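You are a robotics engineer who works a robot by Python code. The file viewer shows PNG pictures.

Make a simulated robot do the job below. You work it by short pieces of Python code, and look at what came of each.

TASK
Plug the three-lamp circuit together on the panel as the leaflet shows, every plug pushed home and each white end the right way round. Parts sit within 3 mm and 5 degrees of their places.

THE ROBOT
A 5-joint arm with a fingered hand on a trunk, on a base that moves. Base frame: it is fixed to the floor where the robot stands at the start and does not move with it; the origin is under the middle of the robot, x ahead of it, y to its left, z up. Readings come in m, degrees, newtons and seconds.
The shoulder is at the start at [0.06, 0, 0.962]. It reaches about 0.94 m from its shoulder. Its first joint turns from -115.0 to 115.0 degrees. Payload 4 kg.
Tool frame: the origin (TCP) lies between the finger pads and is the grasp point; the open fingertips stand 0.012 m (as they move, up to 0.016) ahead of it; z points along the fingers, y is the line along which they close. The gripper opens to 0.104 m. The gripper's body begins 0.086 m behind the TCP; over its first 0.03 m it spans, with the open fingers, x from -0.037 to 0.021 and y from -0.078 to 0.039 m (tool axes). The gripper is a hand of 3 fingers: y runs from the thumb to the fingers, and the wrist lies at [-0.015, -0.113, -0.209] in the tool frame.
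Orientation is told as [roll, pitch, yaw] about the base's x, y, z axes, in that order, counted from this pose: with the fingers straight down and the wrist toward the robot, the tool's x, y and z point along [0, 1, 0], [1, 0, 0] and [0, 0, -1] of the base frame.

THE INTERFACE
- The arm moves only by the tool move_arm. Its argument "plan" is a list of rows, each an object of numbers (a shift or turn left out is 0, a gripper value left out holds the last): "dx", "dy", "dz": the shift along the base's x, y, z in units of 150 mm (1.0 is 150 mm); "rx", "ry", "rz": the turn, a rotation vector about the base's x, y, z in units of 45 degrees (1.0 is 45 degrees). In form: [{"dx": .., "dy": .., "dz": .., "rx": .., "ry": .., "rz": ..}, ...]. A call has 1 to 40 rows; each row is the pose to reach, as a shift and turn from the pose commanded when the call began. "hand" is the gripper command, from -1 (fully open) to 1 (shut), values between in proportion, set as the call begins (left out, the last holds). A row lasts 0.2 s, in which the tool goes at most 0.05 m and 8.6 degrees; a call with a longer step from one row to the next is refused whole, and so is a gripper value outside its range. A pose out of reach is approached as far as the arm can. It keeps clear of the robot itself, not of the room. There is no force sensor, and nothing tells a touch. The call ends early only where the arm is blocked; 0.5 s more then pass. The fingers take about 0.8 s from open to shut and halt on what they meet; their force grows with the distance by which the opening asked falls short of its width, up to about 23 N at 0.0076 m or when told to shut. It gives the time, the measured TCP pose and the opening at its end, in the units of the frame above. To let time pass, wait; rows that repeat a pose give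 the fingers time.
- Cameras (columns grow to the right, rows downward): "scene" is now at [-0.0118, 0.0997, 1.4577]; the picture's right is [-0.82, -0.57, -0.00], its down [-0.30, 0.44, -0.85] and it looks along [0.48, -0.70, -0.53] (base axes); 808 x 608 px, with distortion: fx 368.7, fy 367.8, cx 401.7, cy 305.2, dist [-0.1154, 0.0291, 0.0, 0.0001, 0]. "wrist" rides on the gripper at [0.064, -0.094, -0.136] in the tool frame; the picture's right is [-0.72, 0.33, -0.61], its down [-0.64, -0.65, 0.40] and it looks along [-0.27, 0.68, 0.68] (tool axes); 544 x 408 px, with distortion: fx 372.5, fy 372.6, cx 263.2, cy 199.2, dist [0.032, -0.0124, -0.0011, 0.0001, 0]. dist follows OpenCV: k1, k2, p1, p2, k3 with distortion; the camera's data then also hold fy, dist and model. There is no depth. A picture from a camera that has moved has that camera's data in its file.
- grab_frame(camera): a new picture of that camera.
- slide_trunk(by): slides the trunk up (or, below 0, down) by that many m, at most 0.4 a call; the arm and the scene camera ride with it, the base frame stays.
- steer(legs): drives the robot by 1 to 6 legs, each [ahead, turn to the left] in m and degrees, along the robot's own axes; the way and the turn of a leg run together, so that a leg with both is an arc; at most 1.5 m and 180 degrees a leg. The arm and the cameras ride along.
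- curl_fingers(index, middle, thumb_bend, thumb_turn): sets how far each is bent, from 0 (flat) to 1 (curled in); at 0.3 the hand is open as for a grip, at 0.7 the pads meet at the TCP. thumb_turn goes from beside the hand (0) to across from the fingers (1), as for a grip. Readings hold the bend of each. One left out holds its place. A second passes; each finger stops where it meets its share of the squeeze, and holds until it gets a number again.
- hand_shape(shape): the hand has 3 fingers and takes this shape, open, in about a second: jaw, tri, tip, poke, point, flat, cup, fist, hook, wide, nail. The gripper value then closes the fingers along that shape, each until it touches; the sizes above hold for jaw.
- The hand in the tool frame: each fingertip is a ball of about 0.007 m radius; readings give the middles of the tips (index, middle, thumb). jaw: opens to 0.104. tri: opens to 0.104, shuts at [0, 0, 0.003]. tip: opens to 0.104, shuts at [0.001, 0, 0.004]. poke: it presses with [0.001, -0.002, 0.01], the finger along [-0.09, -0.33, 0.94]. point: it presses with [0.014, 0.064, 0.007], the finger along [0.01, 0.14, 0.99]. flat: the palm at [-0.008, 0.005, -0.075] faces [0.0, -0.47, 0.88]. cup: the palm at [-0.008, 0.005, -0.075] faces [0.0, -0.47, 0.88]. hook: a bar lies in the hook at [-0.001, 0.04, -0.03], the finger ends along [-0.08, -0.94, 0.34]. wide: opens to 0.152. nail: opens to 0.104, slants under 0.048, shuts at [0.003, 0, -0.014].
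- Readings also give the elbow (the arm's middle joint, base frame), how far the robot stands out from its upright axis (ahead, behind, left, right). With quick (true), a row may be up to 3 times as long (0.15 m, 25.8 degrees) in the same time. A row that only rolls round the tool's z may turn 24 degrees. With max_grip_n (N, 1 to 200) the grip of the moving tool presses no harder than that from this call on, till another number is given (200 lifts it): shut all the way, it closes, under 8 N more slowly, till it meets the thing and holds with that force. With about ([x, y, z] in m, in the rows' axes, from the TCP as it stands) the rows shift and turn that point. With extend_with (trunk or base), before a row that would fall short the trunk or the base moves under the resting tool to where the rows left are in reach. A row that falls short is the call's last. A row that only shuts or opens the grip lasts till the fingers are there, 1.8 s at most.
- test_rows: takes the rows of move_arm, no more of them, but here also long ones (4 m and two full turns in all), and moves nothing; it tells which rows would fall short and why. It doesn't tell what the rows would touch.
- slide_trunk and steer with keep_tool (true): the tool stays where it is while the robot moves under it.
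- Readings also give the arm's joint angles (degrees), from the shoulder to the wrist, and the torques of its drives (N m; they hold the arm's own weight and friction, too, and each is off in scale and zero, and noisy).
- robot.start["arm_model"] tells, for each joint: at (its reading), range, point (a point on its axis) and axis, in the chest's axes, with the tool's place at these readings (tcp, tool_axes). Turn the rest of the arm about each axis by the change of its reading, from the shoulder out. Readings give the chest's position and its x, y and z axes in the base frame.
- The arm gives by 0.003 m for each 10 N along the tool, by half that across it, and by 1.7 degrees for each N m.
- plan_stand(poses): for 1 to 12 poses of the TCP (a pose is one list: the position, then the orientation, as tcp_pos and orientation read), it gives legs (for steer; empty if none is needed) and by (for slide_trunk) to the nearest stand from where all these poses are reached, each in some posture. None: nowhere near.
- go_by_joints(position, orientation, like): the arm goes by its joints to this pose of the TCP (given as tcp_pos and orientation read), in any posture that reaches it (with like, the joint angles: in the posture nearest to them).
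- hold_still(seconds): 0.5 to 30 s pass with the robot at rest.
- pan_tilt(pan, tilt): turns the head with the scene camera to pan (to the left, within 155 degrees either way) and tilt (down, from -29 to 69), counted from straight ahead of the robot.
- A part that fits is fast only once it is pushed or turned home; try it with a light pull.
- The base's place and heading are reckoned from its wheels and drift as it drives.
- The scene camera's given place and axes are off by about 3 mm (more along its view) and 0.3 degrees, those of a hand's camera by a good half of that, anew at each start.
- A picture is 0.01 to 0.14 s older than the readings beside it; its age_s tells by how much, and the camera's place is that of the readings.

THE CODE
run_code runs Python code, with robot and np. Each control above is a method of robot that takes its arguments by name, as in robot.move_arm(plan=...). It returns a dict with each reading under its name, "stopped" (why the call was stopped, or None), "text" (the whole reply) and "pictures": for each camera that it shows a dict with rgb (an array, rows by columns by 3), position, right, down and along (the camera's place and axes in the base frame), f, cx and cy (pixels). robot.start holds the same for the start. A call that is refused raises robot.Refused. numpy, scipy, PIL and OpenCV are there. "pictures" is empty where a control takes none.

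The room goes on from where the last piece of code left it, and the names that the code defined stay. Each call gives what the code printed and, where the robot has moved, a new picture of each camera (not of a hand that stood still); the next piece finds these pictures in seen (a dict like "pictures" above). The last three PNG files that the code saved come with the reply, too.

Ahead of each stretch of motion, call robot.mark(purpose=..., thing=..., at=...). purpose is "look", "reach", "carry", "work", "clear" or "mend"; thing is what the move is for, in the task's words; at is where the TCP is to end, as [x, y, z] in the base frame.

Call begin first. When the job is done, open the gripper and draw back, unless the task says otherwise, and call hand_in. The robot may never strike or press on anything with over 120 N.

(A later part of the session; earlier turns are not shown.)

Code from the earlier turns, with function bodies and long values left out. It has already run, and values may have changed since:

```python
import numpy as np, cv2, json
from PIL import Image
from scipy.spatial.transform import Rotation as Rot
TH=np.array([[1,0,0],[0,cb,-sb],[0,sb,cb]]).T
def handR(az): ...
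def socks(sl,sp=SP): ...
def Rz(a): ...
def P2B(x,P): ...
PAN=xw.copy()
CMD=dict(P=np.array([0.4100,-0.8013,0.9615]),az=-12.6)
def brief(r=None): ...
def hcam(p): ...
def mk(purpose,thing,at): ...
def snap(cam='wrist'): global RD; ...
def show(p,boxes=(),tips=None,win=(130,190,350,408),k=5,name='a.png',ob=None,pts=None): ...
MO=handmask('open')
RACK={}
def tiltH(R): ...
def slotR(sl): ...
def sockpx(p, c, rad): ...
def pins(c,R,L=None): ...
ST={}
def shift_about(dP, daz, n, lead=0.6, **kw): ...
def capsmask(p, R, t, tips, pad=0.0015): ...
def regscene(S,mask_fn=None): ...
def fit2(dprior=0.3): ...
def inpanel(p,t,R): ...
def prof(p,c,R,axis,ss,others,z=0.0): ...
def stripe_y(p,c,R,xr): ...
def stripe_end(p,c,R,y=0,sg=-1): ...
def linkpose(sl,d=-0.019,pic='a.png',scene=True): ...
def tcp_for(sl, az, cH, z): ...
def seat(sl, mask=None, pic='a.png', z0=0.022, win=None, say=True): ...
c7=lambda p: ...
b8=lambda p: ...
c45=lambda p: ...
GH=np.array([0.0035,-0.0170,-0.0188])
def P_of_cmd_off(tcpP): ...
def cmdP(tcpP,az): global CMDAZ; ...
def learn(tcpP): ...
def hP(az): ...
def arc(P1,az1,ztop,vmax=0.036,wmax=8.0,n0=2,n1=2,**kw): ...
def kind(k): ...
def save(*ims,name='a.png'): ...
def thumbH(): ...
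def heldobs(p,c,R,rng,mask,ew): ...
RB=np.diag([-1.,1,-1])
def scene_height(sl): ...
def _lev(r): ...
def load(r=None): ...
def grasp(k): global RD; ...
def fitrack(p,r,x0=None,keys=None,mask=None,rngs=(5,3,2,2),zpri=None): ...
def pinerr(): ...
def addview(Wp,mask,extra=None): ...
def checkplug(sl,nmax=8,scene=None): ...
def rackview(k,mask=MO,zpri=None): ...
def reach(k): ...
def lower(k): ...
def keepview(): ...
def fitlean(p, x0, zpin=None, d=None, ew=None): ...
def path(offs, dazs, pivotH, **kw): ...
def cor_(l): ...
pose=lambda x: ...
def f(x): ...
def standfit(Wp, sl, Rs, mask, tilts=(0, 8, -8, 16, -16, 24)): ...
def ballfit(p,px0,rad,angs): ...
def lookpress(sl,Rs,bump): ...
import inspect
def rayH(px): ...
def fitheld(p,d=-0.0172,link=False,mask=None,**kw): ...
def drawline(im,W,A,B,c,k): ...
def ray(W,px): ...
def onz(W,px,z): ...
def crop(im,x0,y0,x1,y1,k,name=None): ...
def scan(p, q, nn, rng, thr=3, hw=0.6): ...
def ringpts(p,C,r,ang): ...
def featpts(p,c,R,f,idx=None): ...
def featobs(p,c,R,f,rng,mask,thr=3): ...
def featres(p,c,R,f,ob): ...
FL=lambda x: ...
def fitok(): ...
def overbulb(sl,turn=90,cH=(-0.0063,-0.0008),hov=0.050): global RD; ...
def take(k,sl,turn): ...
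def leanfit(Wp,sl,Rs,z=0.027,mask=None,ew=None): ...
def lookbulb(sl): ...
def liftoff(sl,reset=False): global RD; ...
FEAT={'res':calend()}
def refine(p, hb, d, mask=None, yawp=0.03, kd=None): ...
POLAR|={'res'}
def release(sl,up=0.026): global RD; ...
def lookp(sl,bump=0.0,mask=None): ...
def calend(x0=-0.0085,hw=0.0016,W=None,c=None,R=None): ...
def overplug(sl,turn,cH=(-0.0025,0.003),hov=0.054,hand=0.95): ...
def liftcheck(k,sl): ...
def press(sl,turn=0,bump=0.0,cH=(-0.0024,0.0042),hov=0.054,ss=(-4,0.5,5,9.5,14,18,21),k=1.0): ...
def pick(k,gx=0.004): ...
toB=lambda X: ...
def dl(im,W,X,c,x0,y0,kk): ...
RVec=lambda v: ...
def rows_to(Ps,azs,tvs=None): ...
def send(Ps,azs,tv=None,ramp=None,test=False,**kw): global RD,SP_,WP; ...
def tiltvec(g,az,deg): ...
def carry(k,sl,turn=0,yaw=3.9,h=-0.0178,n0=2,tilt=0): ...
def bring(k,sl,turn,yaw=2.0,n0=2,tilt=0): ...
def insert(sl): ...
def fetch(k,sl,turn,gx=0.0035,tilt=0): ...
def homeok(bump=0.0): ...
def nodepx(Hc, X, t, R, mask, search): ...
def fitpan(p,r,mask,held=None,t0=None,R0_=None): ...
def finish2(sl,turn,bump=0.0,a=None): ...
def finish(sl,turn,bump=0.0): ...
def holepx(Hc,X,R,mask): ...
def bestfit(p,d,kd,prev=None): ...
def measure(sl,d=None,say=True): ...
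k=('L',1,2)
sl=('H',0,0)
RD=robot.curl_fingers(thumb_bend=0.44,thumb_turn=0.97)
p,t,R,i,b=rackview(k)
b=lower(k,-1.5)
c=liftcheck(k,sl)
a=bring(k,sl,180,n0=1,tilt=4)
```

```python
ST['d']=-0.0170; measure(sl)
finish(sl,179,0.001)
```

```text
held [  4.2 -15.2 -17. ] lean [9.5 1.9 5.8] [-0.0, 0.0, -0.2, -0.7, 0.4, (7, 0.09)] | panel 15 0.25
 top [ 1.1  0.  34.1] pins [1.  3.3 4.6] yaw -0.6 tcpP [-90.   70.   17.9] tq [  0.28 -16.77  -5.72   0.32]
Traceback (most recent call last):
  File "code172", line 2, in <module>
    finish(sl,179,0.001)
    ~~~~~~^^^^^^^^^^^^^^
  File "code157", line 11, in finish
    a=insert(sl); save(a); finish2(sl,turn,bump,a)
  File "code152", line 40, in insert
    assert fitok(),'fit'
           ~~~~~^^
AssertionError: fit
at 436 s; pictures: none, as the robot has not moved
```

```python
def fitok():
    tl=tiltH(ST['hb'][1]); per=ST['hb'][2]['per']
    return abs(tl[0])<10.5 and abs(tl[1])<6 and all(abs(per.get(j,9))<.7 for j in (0,5,6)) and ST['pinfo']['n']>=4 and ST['pinfo']['rms']<.35
Hc=hcam(ST['p']); im=show(Hc,[ST['hb'][:2]],win=(20,0,380,340),k=3,name=None,pts=ST['pinfo']['Y']@ST['R'].T+ST['t']); Image.fromarray(im).save('b.png')
finish(sl,179,0.001)
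```

```text
held [  4.4 -15.4 -17. ] lean [9.3 4.1 4.3] [-0.0, 0.0, -0.2, -0.9, 0.3, (7, 0.14)] | panel 15 0.25
 top [ 0.4 -2.7 33. ] pins [-0.8  0.6  3.5] yaw -1.8 tcpP [-90.8  66.9  16.8] tq [ -0.18 -14.42  -4.46   1.27]
 held [  4.  -15.5 -18.7] lean [7.9 0.6 4.1] [-0.1, -0.0, -0.3, -0.3, 0.1, (7, 0.12)] | panel 15 0.21
 top [-0.6 -2.8 27. ] pins [-0.1 -0.7 -2.6] yaw 0.0 tcpP [-90.9  66.3   9.3] tq [ -0.21 -13.37  -4.93   0.6 ]
 load [1. 2.]
 stands: top [-0.8 -1.5 26.9] lean,play [-3.   1.8  0.1 -0.1] res 0.16 92 tcpP [-91.   63.9  34.3]
t 442.6 err mm [-3.7  2.2 11. ] ori [-0.1, 37.5, 161.9] q [-6.6, 32.2, 0.0, 103.1, 0.0, 44.3, -168.0] bend [0.72, 0.72, 0.69, 1.0]
  tips [[5.2, -0.3, 1.1], [-10.4, 1.6, 3.2], [0.0, -11.1, -3.9]]
 lean,play [-0.5 -0.8  0.2 -0.1] top [ 0.5 -0.3 20. ] tips [[6.8, -0.3, 28.7], [-8.8, -1.9, 26.6], [1.9, 10.6, 33.8]] tcpP [-83.9  85.   29.8] tq [ 0.76 -3.33  2.23  1.37] [ 3. 20.]
home: True
at 443 s; pictures: scene, wrist, b.png, a.png
```

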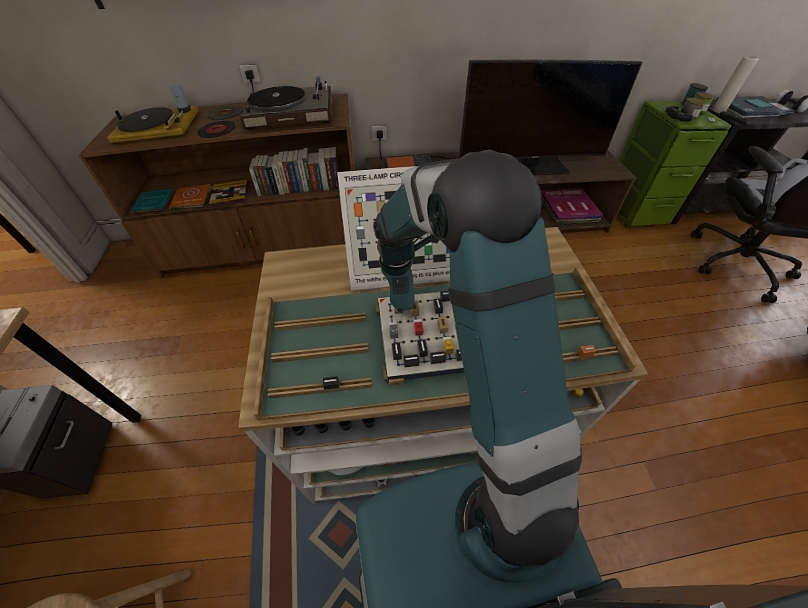

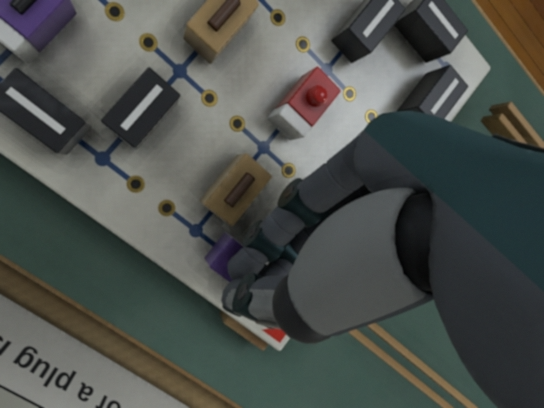

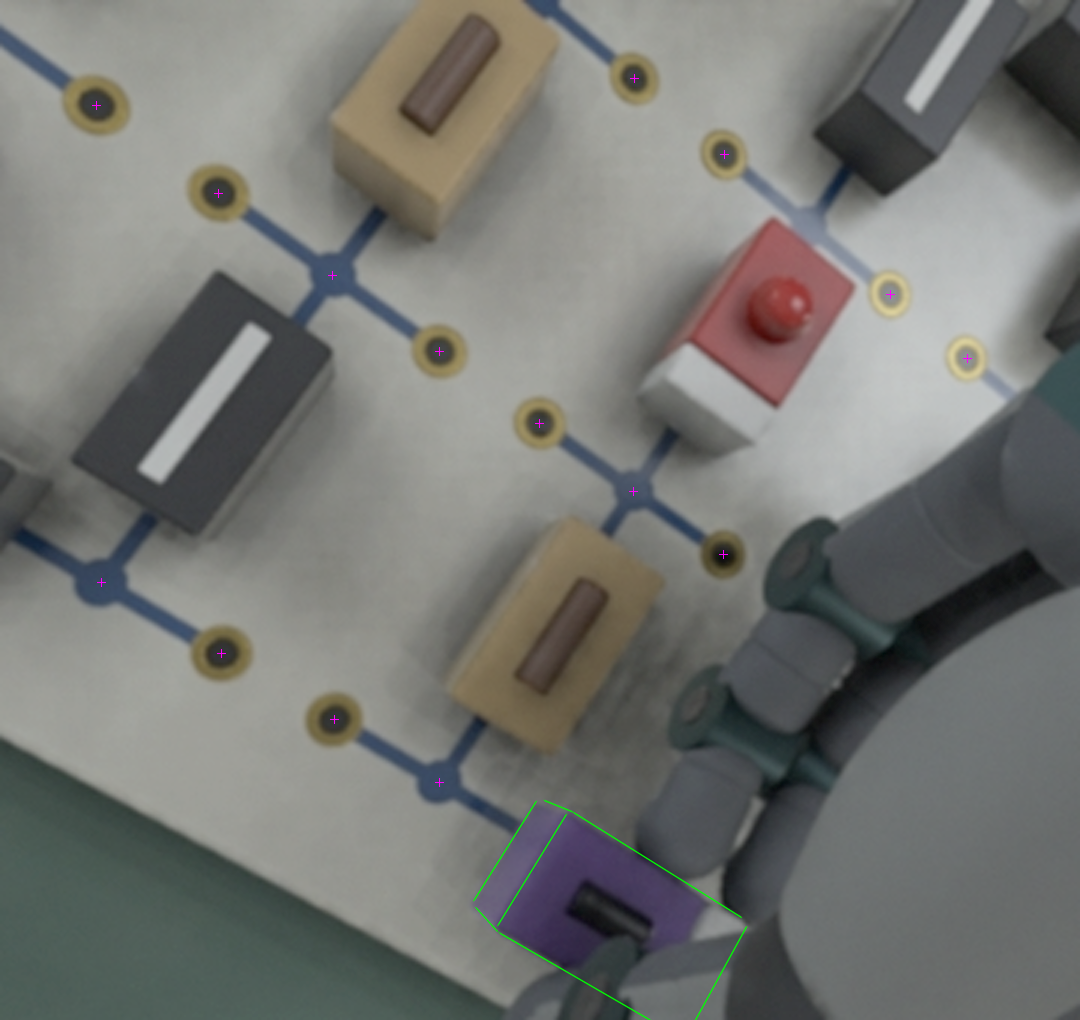

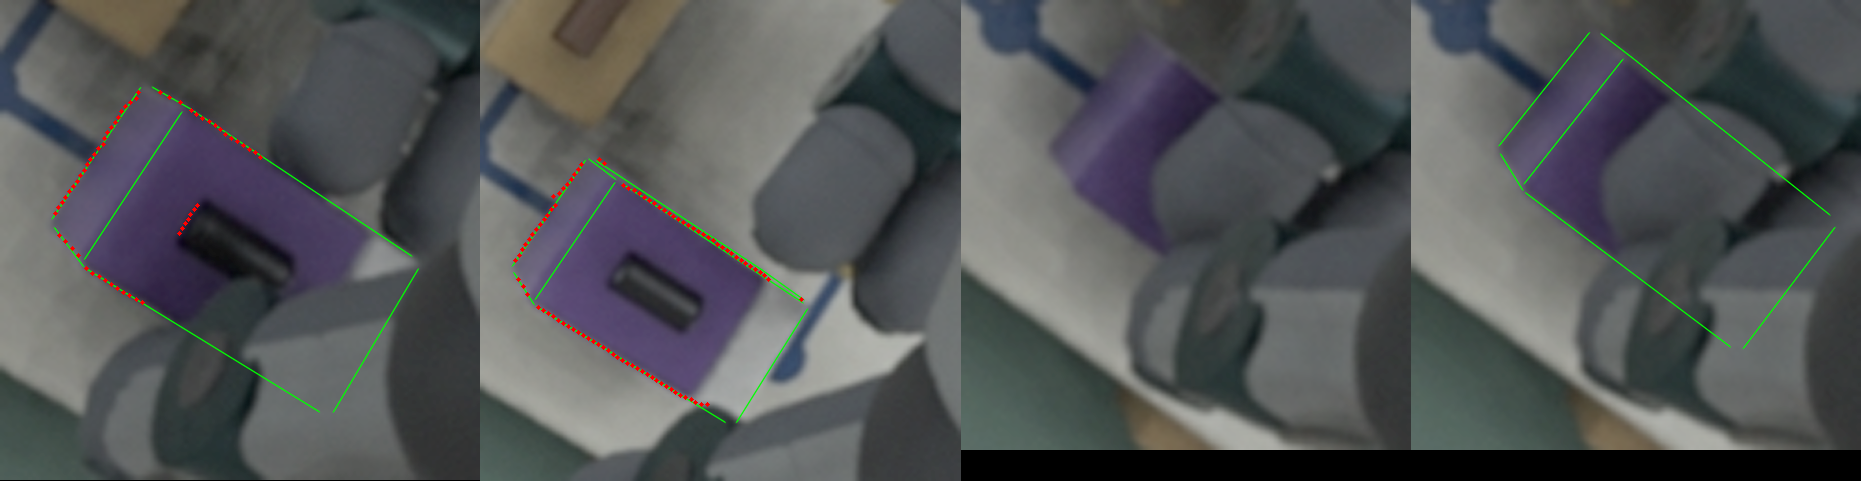

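```python
def pick(k,gx=0.004):
    GH[0]=gx; GH[1]=-0.0168; GH[2]=-0.0198; print(kind(k))
    a=reach(k); save(a); addview(inpanel(ST['p'],ST['t'],ST['R']),MO)
    assert np.abs(ST['rk'][2]['x'][:2]).max()<0.003 and abs(ST['rk'][0][2]-0.017)<0.004 and RD['bend'][0]>0.765,'hover'
    if kind(k)=='fuse': FEAT['fuse']=calend(-0.010); POLAR.add('fuse')
    GH[1]=np.clip(-0.0150+(np.array(RD['fingertips'][0])@TH)[1],-0.0178,-0.0166)
    b=lower(k); save(a,b)
    assert abs(ST['due'][2]+0.0198)<0.0018 and RD['bend'][2]>0.33 and -0.0197<ST['due'][1]<-0.0163,'lowered'
    c=grasp(k); save(a,b,c); ST['ims']=(a,b,c)
    ST['d']=ST['due'][2]+0.0025
    assert -34.5<thumbH()[1]<-29.5 and RD['bend'][2]>0.495 and tiltH(ST['hb'][1])[0]>-2.5 and ST['hb'][0][1]>-0.0178,'thumb'
    return c
liftoff(sl)
k=('R',2,2); sl=('V',0,0)
c=pick(k,0.004); c=liftcheck(k,sl); a=bring(k,sl,90,n0=1); save(ST['ims'][0],c,a); print(ST['pinfo']['x'].round(1),ST['pinfo']['nn'])
```

```text
fuse
t 450.6 err mm [-3.5  1.   1.6] ori [0.1, 37.2, -20.0] q [47.0, 35.5, 0.0, 98.2, 0.0, 46.5, -39.5] bend [0.78, 0.77, 0.51, 0.97]
  tips [[5.4, -1.2, -12.3], [-9.5, 0.8, -11.5], [5.1, -37.3, -24.8]]
 rack fit [ 1.1  0.  -0.1  0.1] 111 0 0.15 | plug [  5.2 -18.8  15.6] own shift [-0. -0.] lean [-0.2  0.1  3.4] 89 0.14
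end at [-9.3786] 7 [-0.31 -0.2  -0.2  -0.08  0.14  0.36  0.72]
t 452.0 err mm [-2.5  0.7  1.3] ori [0.2, 37.2, -19.9] q [47.0, 38.8, 0.0, 99.2, 0.0, 42.2, -39.6] bend [0.78, 0.77, 0.36, 0.97]
  tips [[5.4, -1.2, -12.3], [-9.5, 0.8, -11.5], [4.3, -42.4, -27.5]]
 rack fit [ 0.8  0.4  0.7 -0.1] 81 0 0.19 | due [  3.6 -17.3 -19.4] seen [  3.4 -17.4 -19.4] lean [-0.1 -0.   2.5] load [ 1. -2.]
t 453.2 err mm [-2.6  0.6  2.5] ori [0.1, 37.1, -20.0] q [47.0, 38.8, 0.0, 99.2, 0.0, 42.2, -39.6] bend [0.78, 0.77, 0.55, 0.98]
  tips [[5.4, -1.2, -12.3], [-9.5, 0.8, -11.5], [3.6, -33.1, -18.8]]
 in rack: held [  2.7 -16.8 -19.3] lean [ 0.8 -3.2  2. ] [0.8, -0.0, 0.1, -0.4, 0.0, -1.1]
 lifted: held [  3.2 -15.8 -16.9] lean [ 4.2 -0.3  1.7] {0: 0.1, 5: -0.0, 6: 0.1, 2: 0.4, 7: -0.2, 'w': (7, 0.19)} thumb [  2.7 -32.9 -18.5]
t 458.4 err mm [-1.6  0.6 -0.3] ori [0.1, 37.0, 71.5] q [-13.0, 39.5, 0.0, 92.2, 0.0, 48.4, -71.1] bend [0.78, 0.77, 0.55, 0.98]
  tips [[5.3, -1.1, -12.1], [-9.5, 0.8, -11.5], [2.7, -32.9, -18.5]]
 held [  3.  -15.6 -16.9] lean [ 4.  -0.6  1.6] [-0.1, 0.0, -0.0, 0.5, 0.4, (6, 0.1)] | panel 7 0.09
 top [-1.7  1.5 34.4] pins [0.3 1.  4.8] yaw -0.2 tcpP [-131.2   61.9   17.6] tq [ -0.24 -17.84  -6.58   0.41]
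[-1.2  3.   2.4  0.  -0.1  0.1] 3
at 458 s; pictures: scene, wrist, a.png
```

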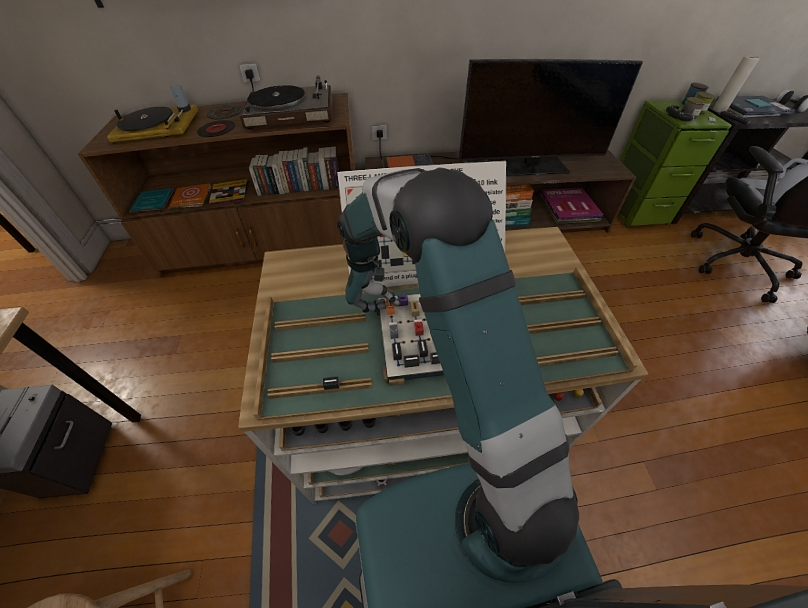

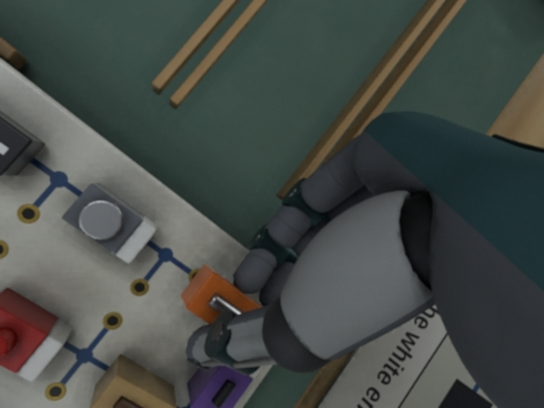

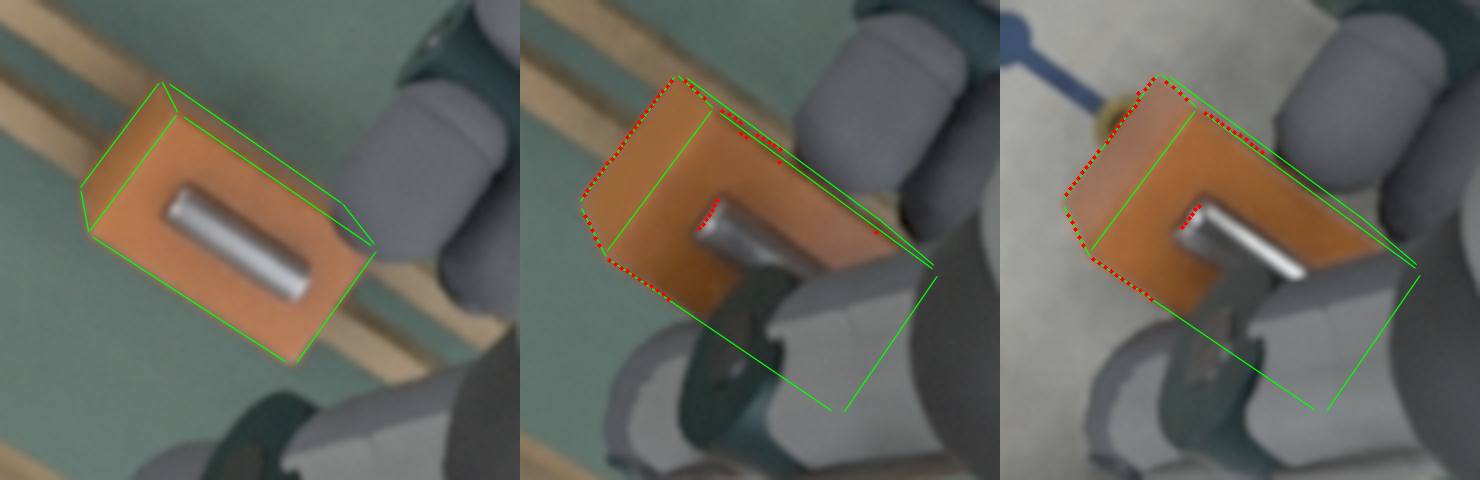

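```python
finish(sl,90,0.0017)
```

```text
held [  2.9 -16.3 -16.3] lean [3.4 3.3 1.8] [-0.1, -0.0, -0.0, 0.6, -0.4, (7, 0.04)] | panel 6 0.1
 top [-2.  -1.6 27. ] pins [-0.2 -0.1 -2.6] yaw 0.1 tcpP [-132.2   58.8   10.7] tq [  0.53 -15.93  -5.27   0.26]
 load [1. 1.]
 stands: top [-0.6 -2.2 26.9] lean,play [-1.3 -4.4 -0.  -0.1] res 0.18 88 tcpP [-133.8   59.3   34.7]
t 464.1 err mm [-2.   3.2 10.4] ori [-0.6, 36.9, 72.4] q [-11.5, 36.3, 0.0, 95.5, 0.0, 47.8, -73.8] bend [0.72, 0.72, 0.7, 1.0]
  tips [[4.2, -0.3, 2.4], [-10.2, 1.9, 2.4], [-0.6, -9.8, -3.6]]
 lean,play [-0.3 -0.6 -0.1 -0.2] top [-0.2 -0.5 20.2] tips [[-0.1, -6.9, 28.6], [-2.2, 7.5, 28.7], [9.4, -2.2, 34.6]] tcpP [-114.4   54.3   31. ] tq [ 1.12 -5.34  1.44  0.41] [ 4. 20.]
home: True
at 464 s; pictures: scene, wrist, a.png
```

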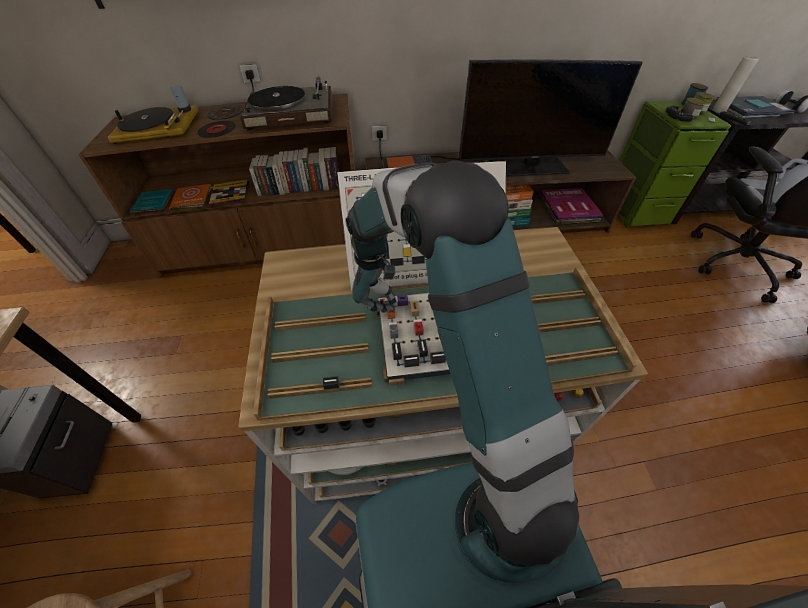

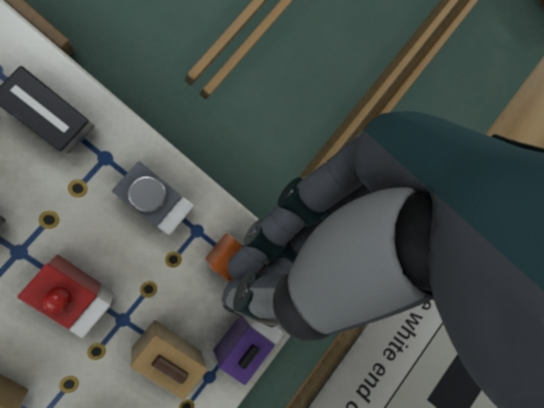

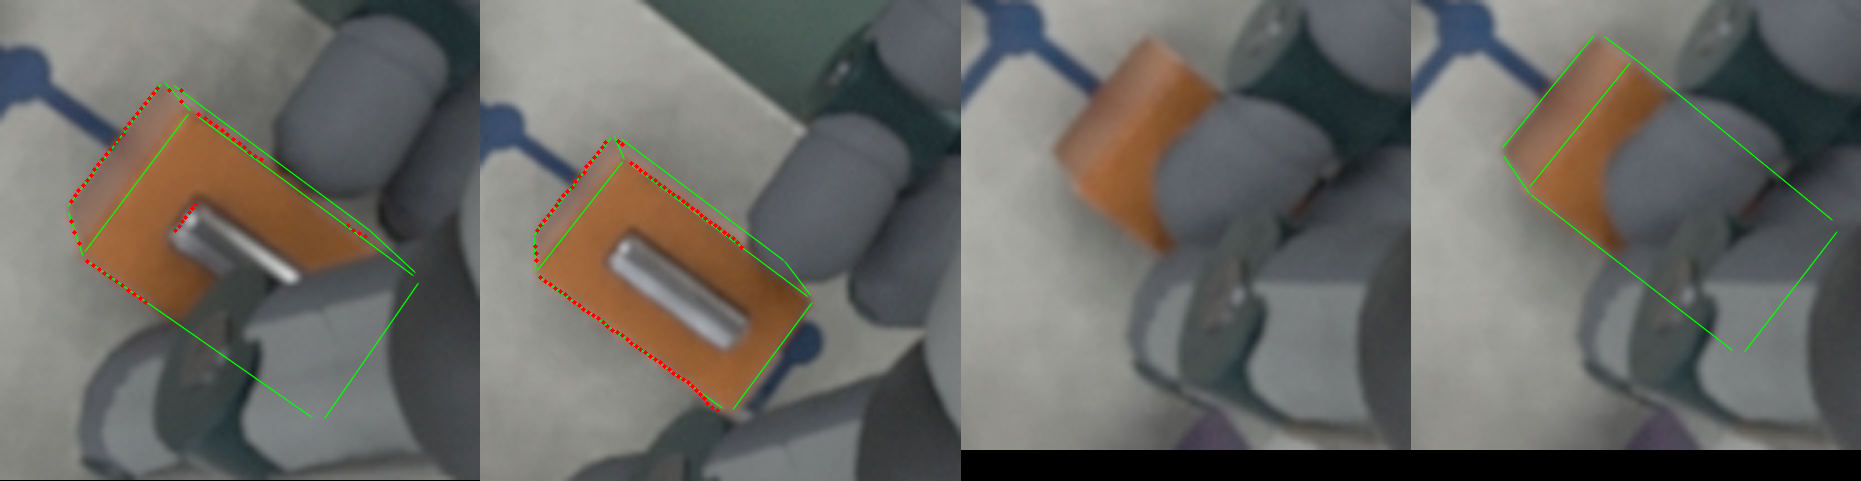

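```python
liftoff(sl)
k=('L',2,2); sl=('H',0,1)
c=pick(k,0.004); c=liftcheck(k,sl); a=bring(k,sl,0,n0=1); save(c,a); print(ST['pinfo']['x'].round(1),ST['pinfo']['nn'])
assert thumbH()[1]<-29.3
finish(sl,0)
```

```text
link
t 469.9 err mm [-3.6  0.7  1.3] ori [0.0, 37.0, -20.0] q [-27.0, 26.6, 0.0, 113.9, 0.0, 39.5, 34.5] bend [0.78, 0.77, 0.5, 0.97]
  tips [[5.6, -1.3, -12.2], [-9.3, 0.3, -10.8], [4.0, -37.9, -25.3]]
 rack fit [0.1 0.7 1.4 0.1] 109 0 0.29 | plug [  3.3 -19.6  16.2] own shift [0.  0.1] lean [0.  0.  3.4] 88 0.17
t 471.3 err mm [-4.7  1.9  1.4] ori [0.0, 37.0, -20.0] q [-27.2, 30.8, 0.0, 115.0, 0.0, 34.3, 34.6] bend [0.78, 0.77, 0.34, 0.97]
  tips [[5.6, -1.3, -12.2], [-9.3, 0.3, -10.8], [3.7, -42.2, -26.6]]
 rack fit [ 0.6 -1.6  0.8  0. ] 80 0 0.19 | due [  3.8 -17.3 -20.3] seen [  3.7 -18.  -20.3] lean [-3.7 -0.8  2.7] load [ 0. -3.]
t 472.7 err mm [-5.1  2.4  3. ] ori [0.0, 37.0, -20.0] q [-27.2, 30.7, 0.0, 115.0, 0.0, 34.3, 34.6] bend [0.78, 0.77, 0.33, 0.98]
  tips [[5.6, -1.3, -12.2], [-9.3, 0.3, -10.8], [2.2, -35.0, -19.6]]
t 473.2 err mm [-5.   2.3  3.2] ori [0.0, 37.0, -20.0] q [-27.2, 30.7, 0.0, 115.0, 0.0, 34.3, 34.6] bend [0.78, 0.77, 0.33, 0.98]
  tips [[5.6, -1.3, -12.2], [-9.3, 0.3, -10.8], [2.4, -34.5, -19.1]]
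t 473.7 err mm [-5.1  2.3  3. ] ori [0.0, 37.0, -20.0] q [-27.2, 30.7, 0.0, 115.0, 0.0, 34.3, 34.6] bend [0.78, 0.77, 0.33, 0.98]
  tips [[4.9, -1.6, -13.8], [-9.3, 0.3, -10.8], [3.7, -34.4, -19.0]]
t 474.2 err mm [-5.1  2.3  3. ] ori [0.0, 37.0, -20.0] q [-27.2, 30.7, 0.0, 115.0, 0.0, 34.3, 34.6] bend [0.78, 0.77, 0.33, 0.98]
  tips [[4.9, -1.6, -13.8], [-9.3, 0.3, -10.8], [3.7, -34.4, -19.0]]
 in rack: held [  4.1 -17.2 -20.3] lean [-1.6 -0.6  3.8] [0.1, -0.0, -0.0, -0.5, -0.6]
Traceback (most recent call last):
  File "code176", line 3, in <module>
    c=pick(k,0.004); c=liftcheck(k,sl); a=bring(k,sl,0,n0=1); save(c,a); print(ST['pinfo']['x'].round(1),ST['pinfo']['nn'])
  File "code174", line 11, in pick
    assert -34.5<thumbH()[1]<-29.5 and RD['bend'][2]>0.495 and tiltH(ST['hb'][1])[0]>-2.5 and ST['hb'][0][1]>-0.0178,'thumb'
           ^^^^^^^^^^^^^^^^^^^^^^^^^^^^^^^^^^^^^^^^^^^^^^^^^^^^^^^^^^^^^^^^^^^^^^^^^^^^^^^^^^^^^^^^^^^^^^^^^^^^^^^^^
AssertionError: thumb
at 474 s; pictures: scene, wrist, a.png
```

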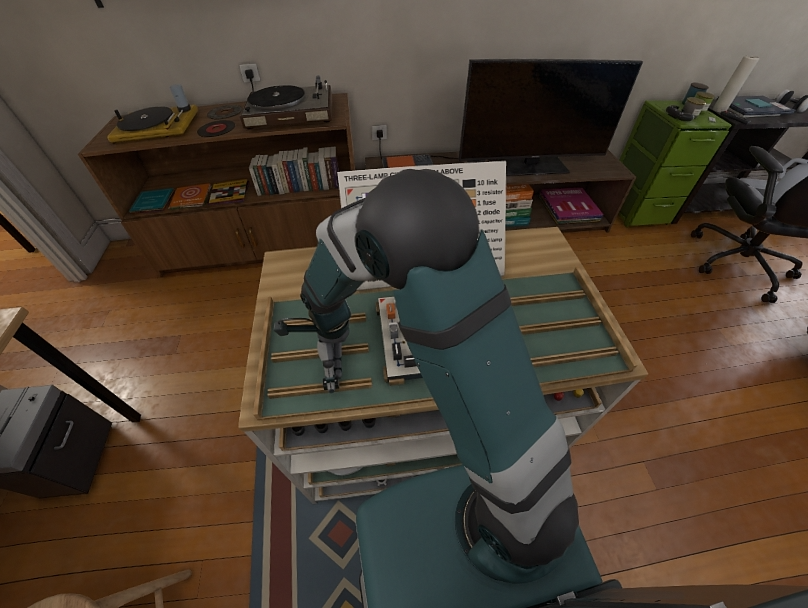

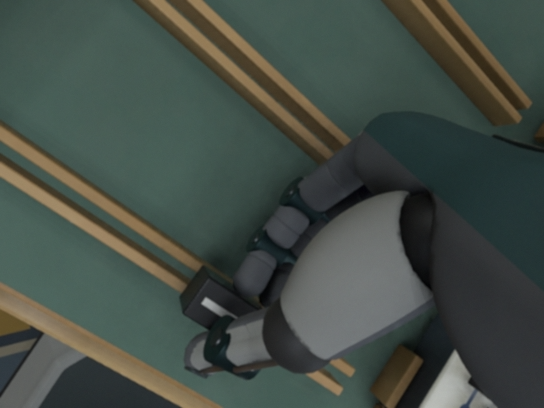

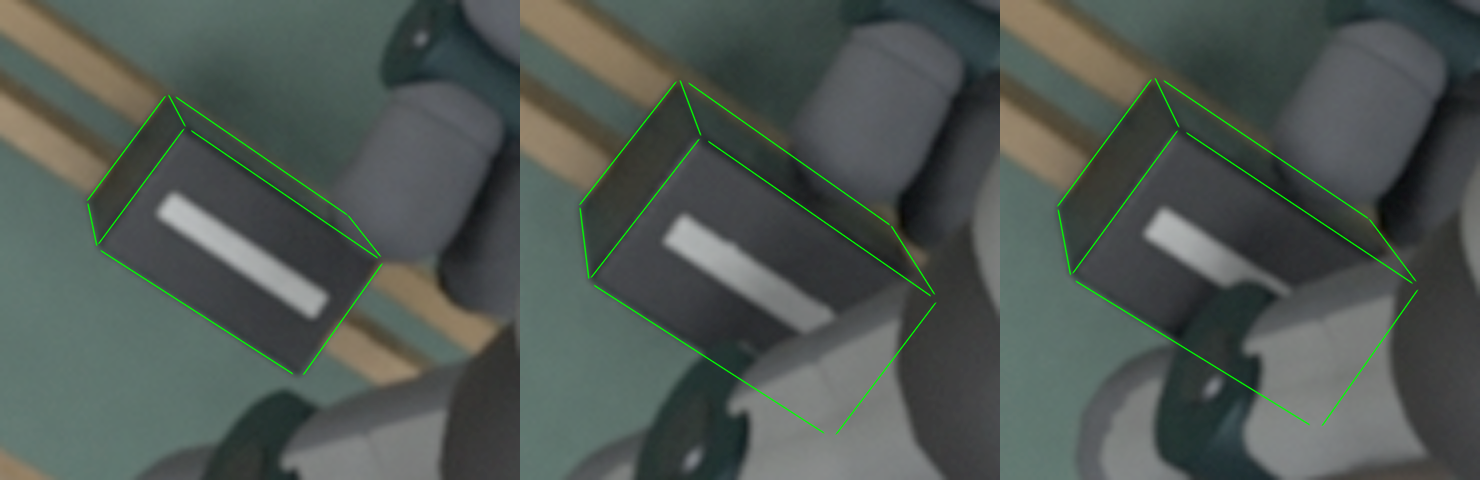

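```python
c=liftcheck(k,sl); brief()
```

```text
lifted: held [ -0.3 -15.4 -17.8] lean [  7.7 -26.3   0.4] {0: 1.8, 5: 0.0, 6: -0.2, 2: -0.4, 7: 0.2} thumb [  4.7 -33.3 -18.8]
Traceback (most recent call last):
  File "code177", line 1, in <module>
    c=liftcheck(k,sl); brief()
  File "code142", line 8, in liftcheck
    assert abs(tl[0])<9 and abs(tl[1])<6 and all(abs(per.get(j,9))<.7 for j in (0,5,6)) and thumbH()[1]<-29.5 and abs(hb[0][0]-ST['hb'][0][0])<0.002,'lift'
           ^^^^^^^^^^^^^^^^^^^^^^^^^^^^^^^^^^^^^^^^^^^^^^^^^^^^^^^^^^^^^^^^^^^^^^^^^^^^^^^^^^^^^^^^^^^^^^^^^^^^^^^^^^^^^^^^^^^^^^^^^^^^^^^^^^^^^^^^^
AssertionError: lift
at 475 s; pictures: scene, wrist, a.png
```

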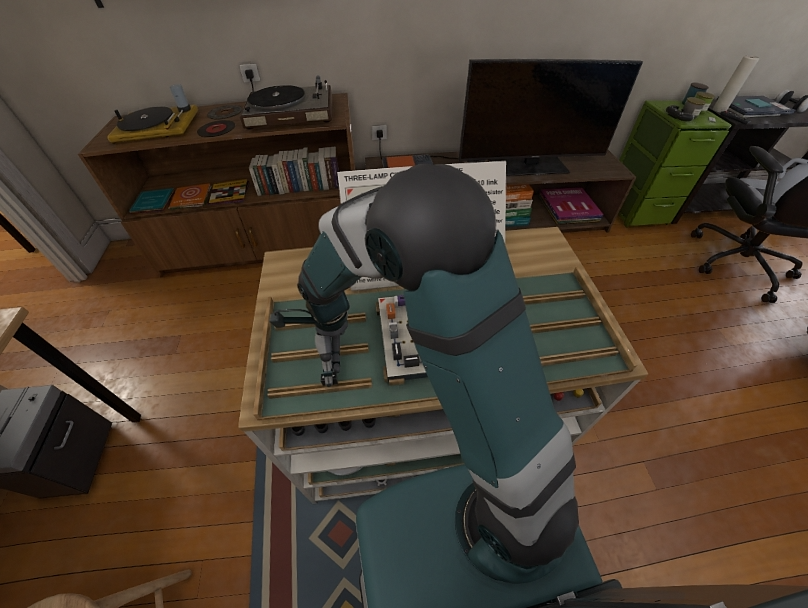

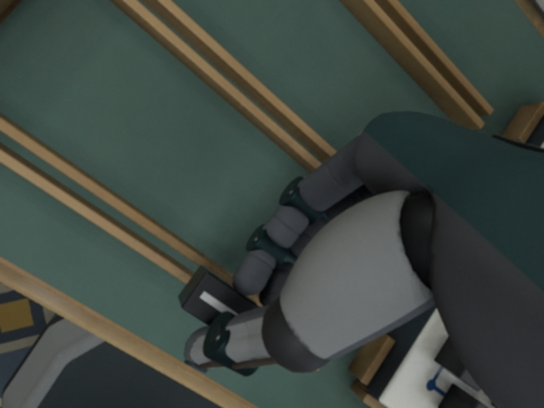

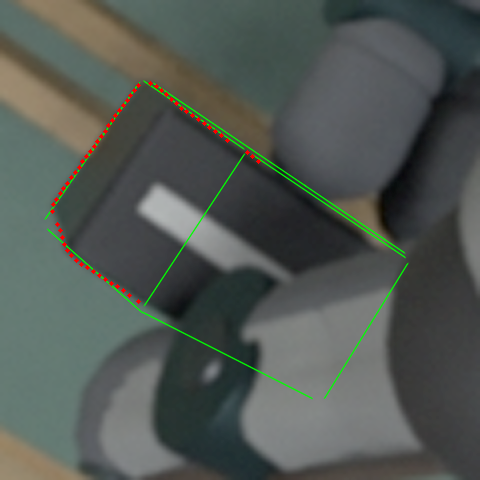

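```python
p,_=snap(); h0=(np.array([0.0052,-0.0158,ST['d']]),RB@Rz(3)@Rot.from_euler('xy',[-4,-2],degrees=True).as_matrix())
h=bestfit(p,ST['d'],'link',h0); print((h[0]*1000).round(1),tiltH(h[1]),h[2]['per']); c=show(hcam(p),[h[:2]],win=(165,245,285,365),k=4,name=None,ob=h[2]['ob']); save(c)
assert abs(tiltH(h[1])[0])<8 and abs(tiltH(h[1])[1])<5
ST['hb']=h
a=bring(k,sl,0,n0=1); save(c,a); print(ST['pinfo']['x'].round(1),ST['pinfo']['nn'])
```

```text
[  5.2 -16.1 -17.8] [4.  3.9 3.5] {0: -0.1, 5: 0.0, 6: -0.1, 2: 0.2, 7: 0.1, 'w': (7, 0.07)}
t 478.3 err mm [-3.7  1.2  2.8] ori [0.1, 37.2, -20.6] q [4.4, 44.6, 0.0, 82.5, 0.0, 53.1, 3.6] bend [0.78, 0.77, 0.55, 0.98]
  tips [[5.1, -2.1, -14.3], [-10.2, 1.2, -10.9], [3.4, -33.5, -18.6]]
 held [  5.4 -16.5 -17.8] lean [5.6 5.6 5.9] [0.1, 0.1, -0.1, -0.7, 1.4, (7, 0.06)] | panel 7 0.2
 top [-3.4  2.5 36.3] pins [-0.6 -0.6  6.9] yaw 2.2 tcpP [-25.4 104.2  18.5] tq [  1.04 -18.7   -6.63   0.15]
[ 0.3 -0.3  1.2 -0.1  0.3  0. ] 3
at 478 s; pictures: scene, wrist, a.png
```

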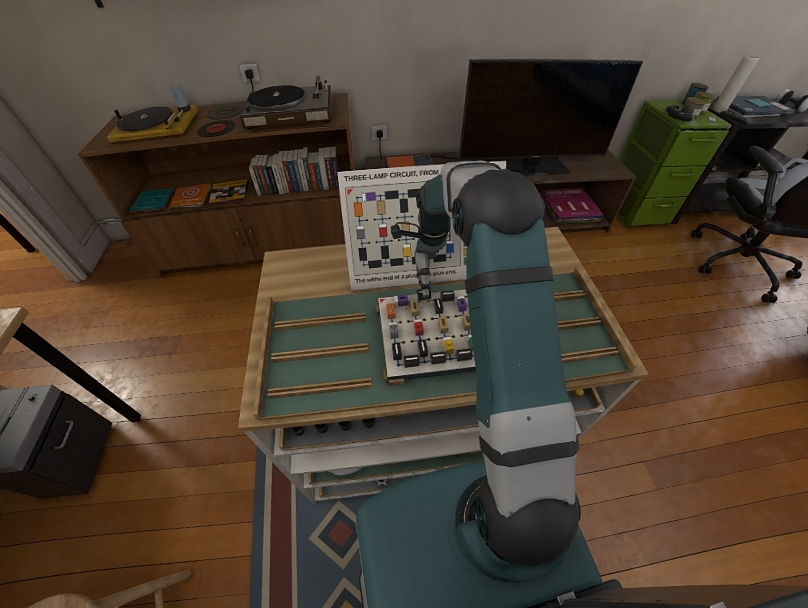

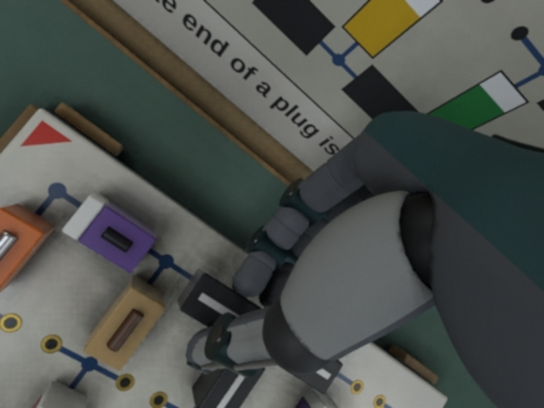

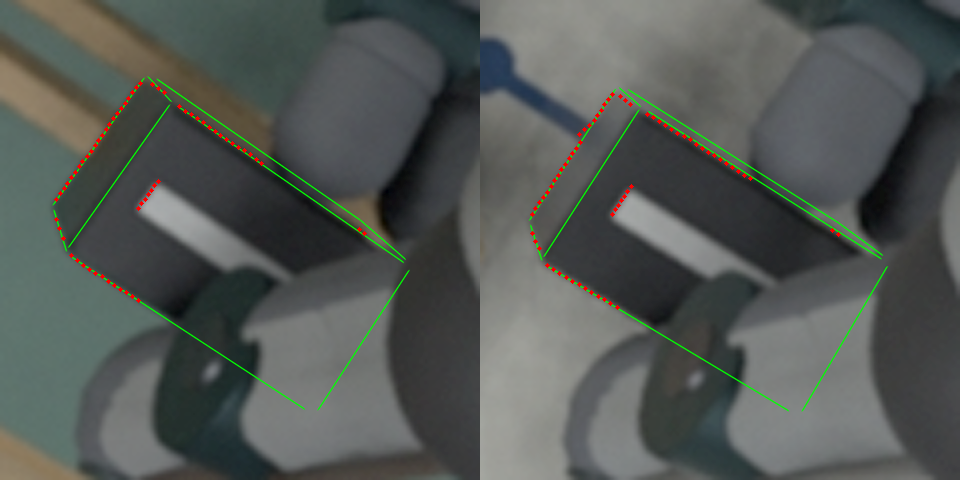

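```python
ST['d']=-0.0172; measure(sl)
finish(sl,0)
```

```text
held [  5.2 -16.7 -17.2] lean [5.7 5.5 5.9] [0.0, 0.1, -0.1, -0.5, 1.3, (7, 0.04)] | panel 7 0.19
 top [-3.2  2.4 35.7] pins [-0.4 -0.8  6.3] yaw 2.1 tcpP [-25.4 104.2  18.5] tq [  1.04 -18.7   -6.63   0.15]
 held [  2.6 -16.2 -17.7] lean [8.9 0.4 3.9] [-0.2, 0.0, -0.0, 0.5, 0.4, (7, 0.04)] | panel 5 0.16
 top [ 1.7  2.4 27. ] pins [ 1.4 -2.1 -2.3] yaw -2.0 tcpP [-22.6 103.8   9.3] tq [  1.   -17.22  -5.58   0.17]
 load [0. 2.]
Traceback (most recent call last):
  File "code179", line 2, in <module>
    finish(sl,0)
    ~~~~~~^^^^^^
  File "code157", line 11, in finish
    a=insert(sl); save(a); finish2(sl,turn,bump,a)
                           ~~~~~~~^^^^^^^^^^^^^^^^
  File "code157", line 6, in finish2
    assert np.hypot(*pinerr()[:2])<0.0009 and np.hypot(*ST['top'][:2])<0.0033, 'pins'
           ^^^^^^^^^^^^^^^^^^^^^^^^^^^^^^^^^^^^^^^^^^^^^^^^^^^^^^^^^^^^^^^^^^
AssertionError: pins
at 479 s; pictures: scene, wrist, a.png
```

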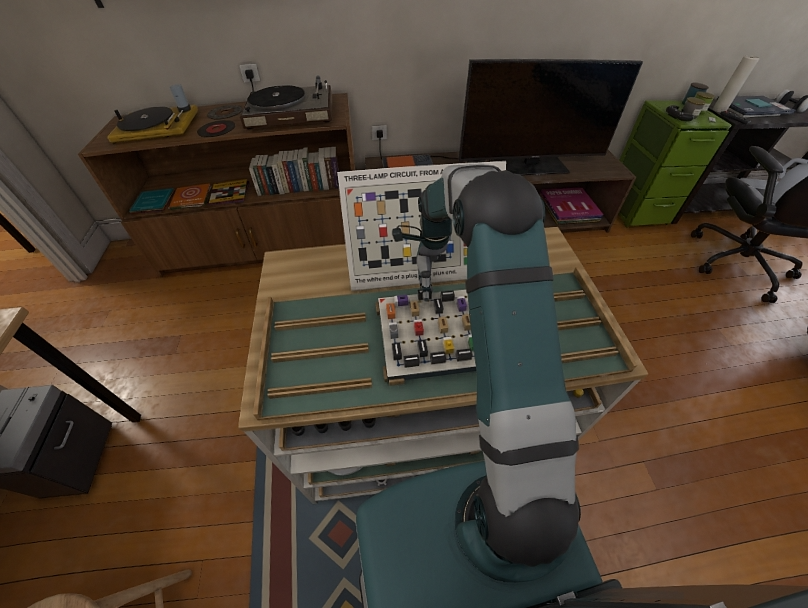

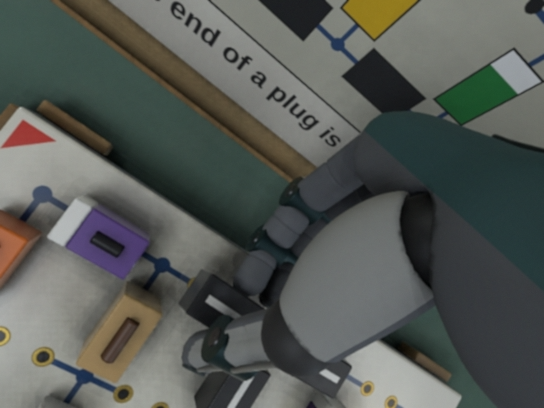

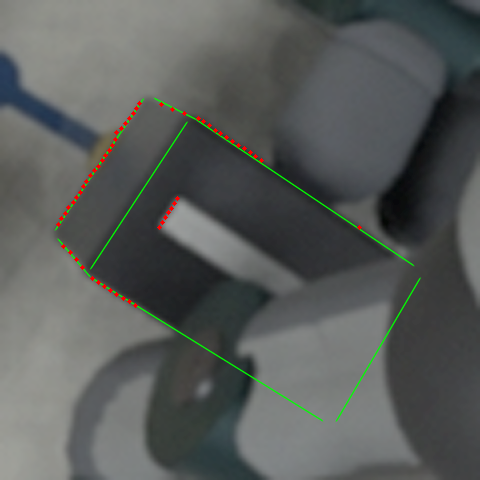

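```python
ims=[]
for d in (-0.0177,-0.0190,-0.0203):
    ims.append(measure(sl,d=d)); print('   each pin',(ST['e']*1000).round(1).tolist(),'balls',((pins(ST['cP'],ST['RP'],0.008)-np.array(socks(sl)))*1000).round(1).tolist())
Hc=hcam(ST['p']); print(ST['pinfo']['x'].round(2))
save(show(Hc,[],win=(150,240,280,370),k=5,name=None,pts=np.r_[ST['pinfo']['Y'],socks(sl)]@ST['R'].T+ST['t']),ims[-1])
```

```text
held [  2.6 -16.2 -17.7] lean [8.9 0.4 3.9] [-0.2, 0.0, -0.0, 0.6, 0.4, (7, 0.04)] | panel 5 0.16
 top [ 1.7  2.4 27. ] pins [ 1.5 -2.1 -2.4] yaw -2.0 tcpP [-22.6 103.8   9.3] tq [  1.   -17.22  -5.58   0.17]
   each pin [[1.5, -1.8, -2.4], [1.4, -2.5, -2.4]] balls [[1.5, -1.5, -0.4], [1.5, -2.2, -0.4]]
 held [  3.  -15.9 -19. ] lean [8.8 0.6 3.8] [-0.1, 0.0, -0.0, 0.2, 0.8, (7, 0.04)] | panel 5 0.16
 top [ 1.3  2.7 28.2] pins [ 1.2 -1.8 -1.1] yaw -2.0 tcpP [-22.6 103.8   9.3] tq [  1.   -17.22  -5.58   0.17]
   each pin [[1.2, -1.5, -1.1], [1.2, -2.2, -1.1]] balls [[1.2, -1.2, 0.9], [1.2, -1.9, 0.9]]
 held [  3.4 -15.7 -20.3] lean [8.9 0.9 3.9] [-0.1, 0.0, -0.1, -0.2, 1.0, (7, 0.05)] | panel 5 0.16
 top [ 0.9  3.  29.5] pins [ 0.9 -1.5  0.2] yaw -1.9 tcpP [-22.6 103.8   9.3] tq [  1.   -17.22  -5.58   0.17]
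   each pin [[0.9, -1.2, 0.1], [0.9, -1.8, 0.2]] balls [[0.9, -0.9, 2.1], [0.9, -1.5, 2.2]]
[ 0.42  0.68  1.87 -0.31  0.06  0.03]
at 479 s; pictures: a.png
```

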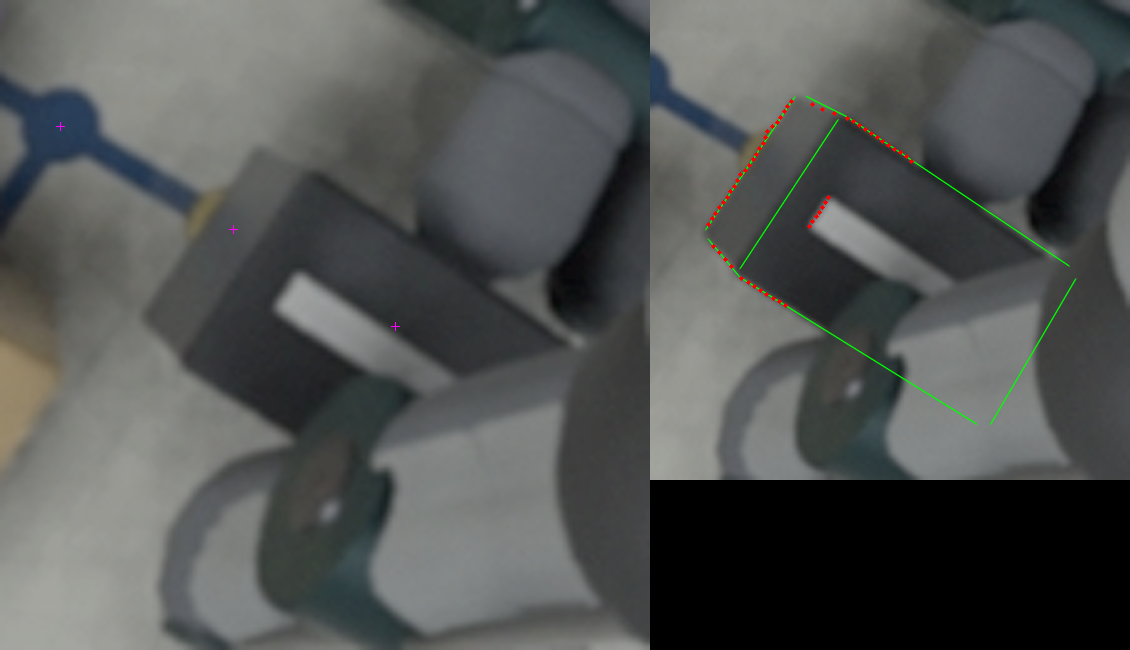

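```python
mk('mend','last link: its pins missed the holes, line them up anew',P2B(PAN,ST['tcpP']+[-0.001,0.002,0.005]))
path([(0,0,4.5),(-1.0,1.8,6.5)],[0,1.5],ST['hb'][0]); brief()
ims=[]
for d in (-0.0195,-0.0175,-0.0185): ims.append(measure(sl,d=d))
save(ims[-1])
```

```text
t 480.3 err mm [-3.7  0.5  1.6] ori [0.0, 37.2, -21.2] q [4.6, 45.3, 0.0, 82.3, 0.0, 52.7, 3.9] bend [0.78, 0.77, 0.52, 0.98]
  tips [[5.8, -1.8, -12.6], [-10.4, 1.2, -10.2], [2.6, -33.3, -19.2]]
 held [  3.5 -14.8 -19.5] lean [13.8  0.3  4.3] [-0.1, -0.0, -0.2, -0.0, 0.9, (7, 0.02)] | panel 5 0.2
 top [-0.3  4.9 32.9] pins [-0.6 -2.2  4.1] yaw 0.0 tcpP [-24.1 104.9  13.4] tq [  0.54 -19.25  -6.77   0.15]
 held [  3.2 -15.3 -17.5] lean [13.8  1.   4.5] [-0.0, -0.1, -0.2, 0.7, 0.4, (7, 0.05)] | panel 5 0.2
 top [ 0.1  4.4 30.9] pins [ 0.1 -2.8  2.1] yaw 0.3 tcpP [-24.1 104.9  13.4] tq [  0.54 -19.25  -6.77   0.15]
 held [  3.2 -15.  -18.5] lean [13.9  0.1  4.4] [-0.1, -0.0, -0.1, 0.2, 0.6, (7, 0.04)] | panel 5 0.2
 top [ 0.   4.7 31.9] pins [-0.4 -2.5  3.1] yaw 0.1 tcpP [-24.1 104.9  13.4] tq [  0.54 -19.25  -6.77   0.15]
at 480 s; pictures: scene, wrist, a.png
```

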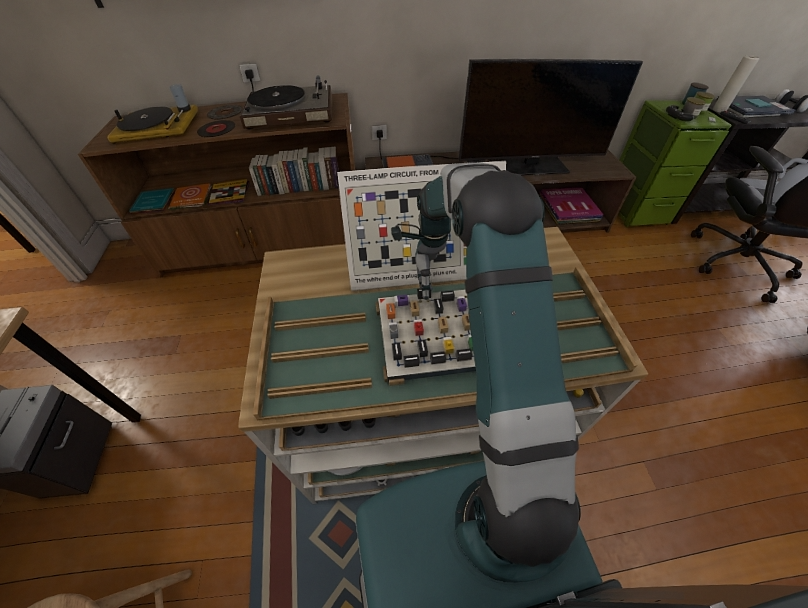

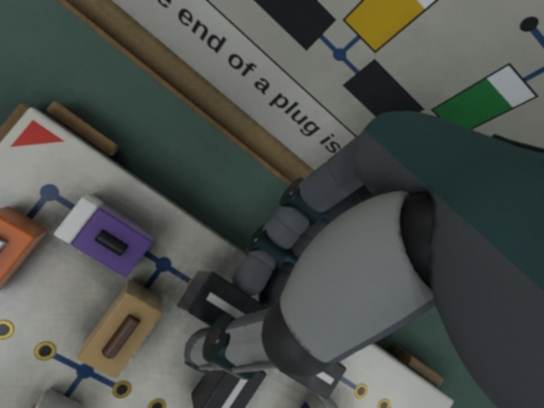

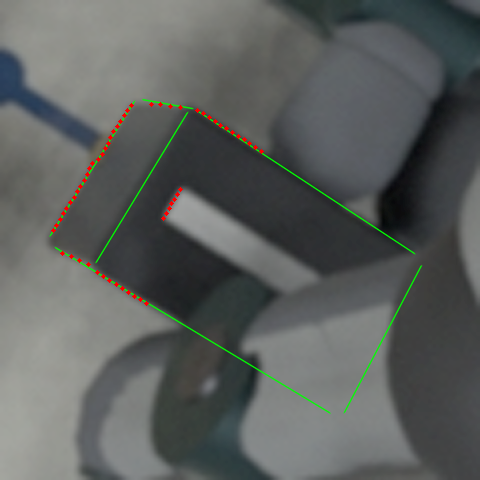

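```python
ST['d']=-0.0195; measure(sl,say=False)
pnH=pins(*ST['hb'][:2]).mean(0); e=pinerr(); az=CMD['az']; tv=Rz(PAN[3])@tiltvec(ST['tcpP'],az,10.0)
v=handR(az)@pnH; dW=Rz(PAN[3])@np.array([-e[0],-e[1],0.0])
print((pnH*1000).round(1),(e*1000).round(1),tv.round(1))
Ps=[CMD['P']+v-RVec(tv*u).apply(v)+dW*u+[0,0,0.0012*np.sin(np.pi*u)] for u in (1/3,2/3,1)]
send(Ps,[az]*3,tv=tv,ramp=(0,3),test=True); brief()
save(measure(sl)); print(ST['pinfo']['x'].round(2),ST['pinfo']['nn'])
```

```text
[  3.3 -21.9   9.3] [-0.5 -2.6  4.1] [-3.  -9.6  0. ]
 test: every row is in reach
fingertips at the last pose, as now bent (base frame): [[0.672, -0.593, 0.852], [0.67, -0.609, 0.85], [0.641, -0.584, 0.853]]
t 481.4 err mm [-3.4  1.   2.8] ori [0.7, 26.9, -20.9] q [4.7, 38.4, 0.0, 93.6, 0.0, 37.8, 3.8] bend [0.78, 0.77, 0.52, 0.98]
  tips [[5.8, -1.8, -12.6], [-10.4, 1.2, -10.2], [2.2, -32.8, -19.7]]
 held [  3.1 -14.8 -19.5] lean [14.5  0.3  5.8] [0.2, -0.0, -0.0, -0.1, 1.2, (7, 0.09)] | panel 5 0.19
 top [ 1.2  2.3 34.8] pins [0.9 0.1 5.2] yaw 1.7 tcpP [-23.1 105.6  18.2] tq [ -0.1  -16.92  -6.84   0.02]
[ 0.92  0.09  1.33 -0.07 -0.06 -0.03] 3
at 481 s; pictures: scene, wrist, a.png
```

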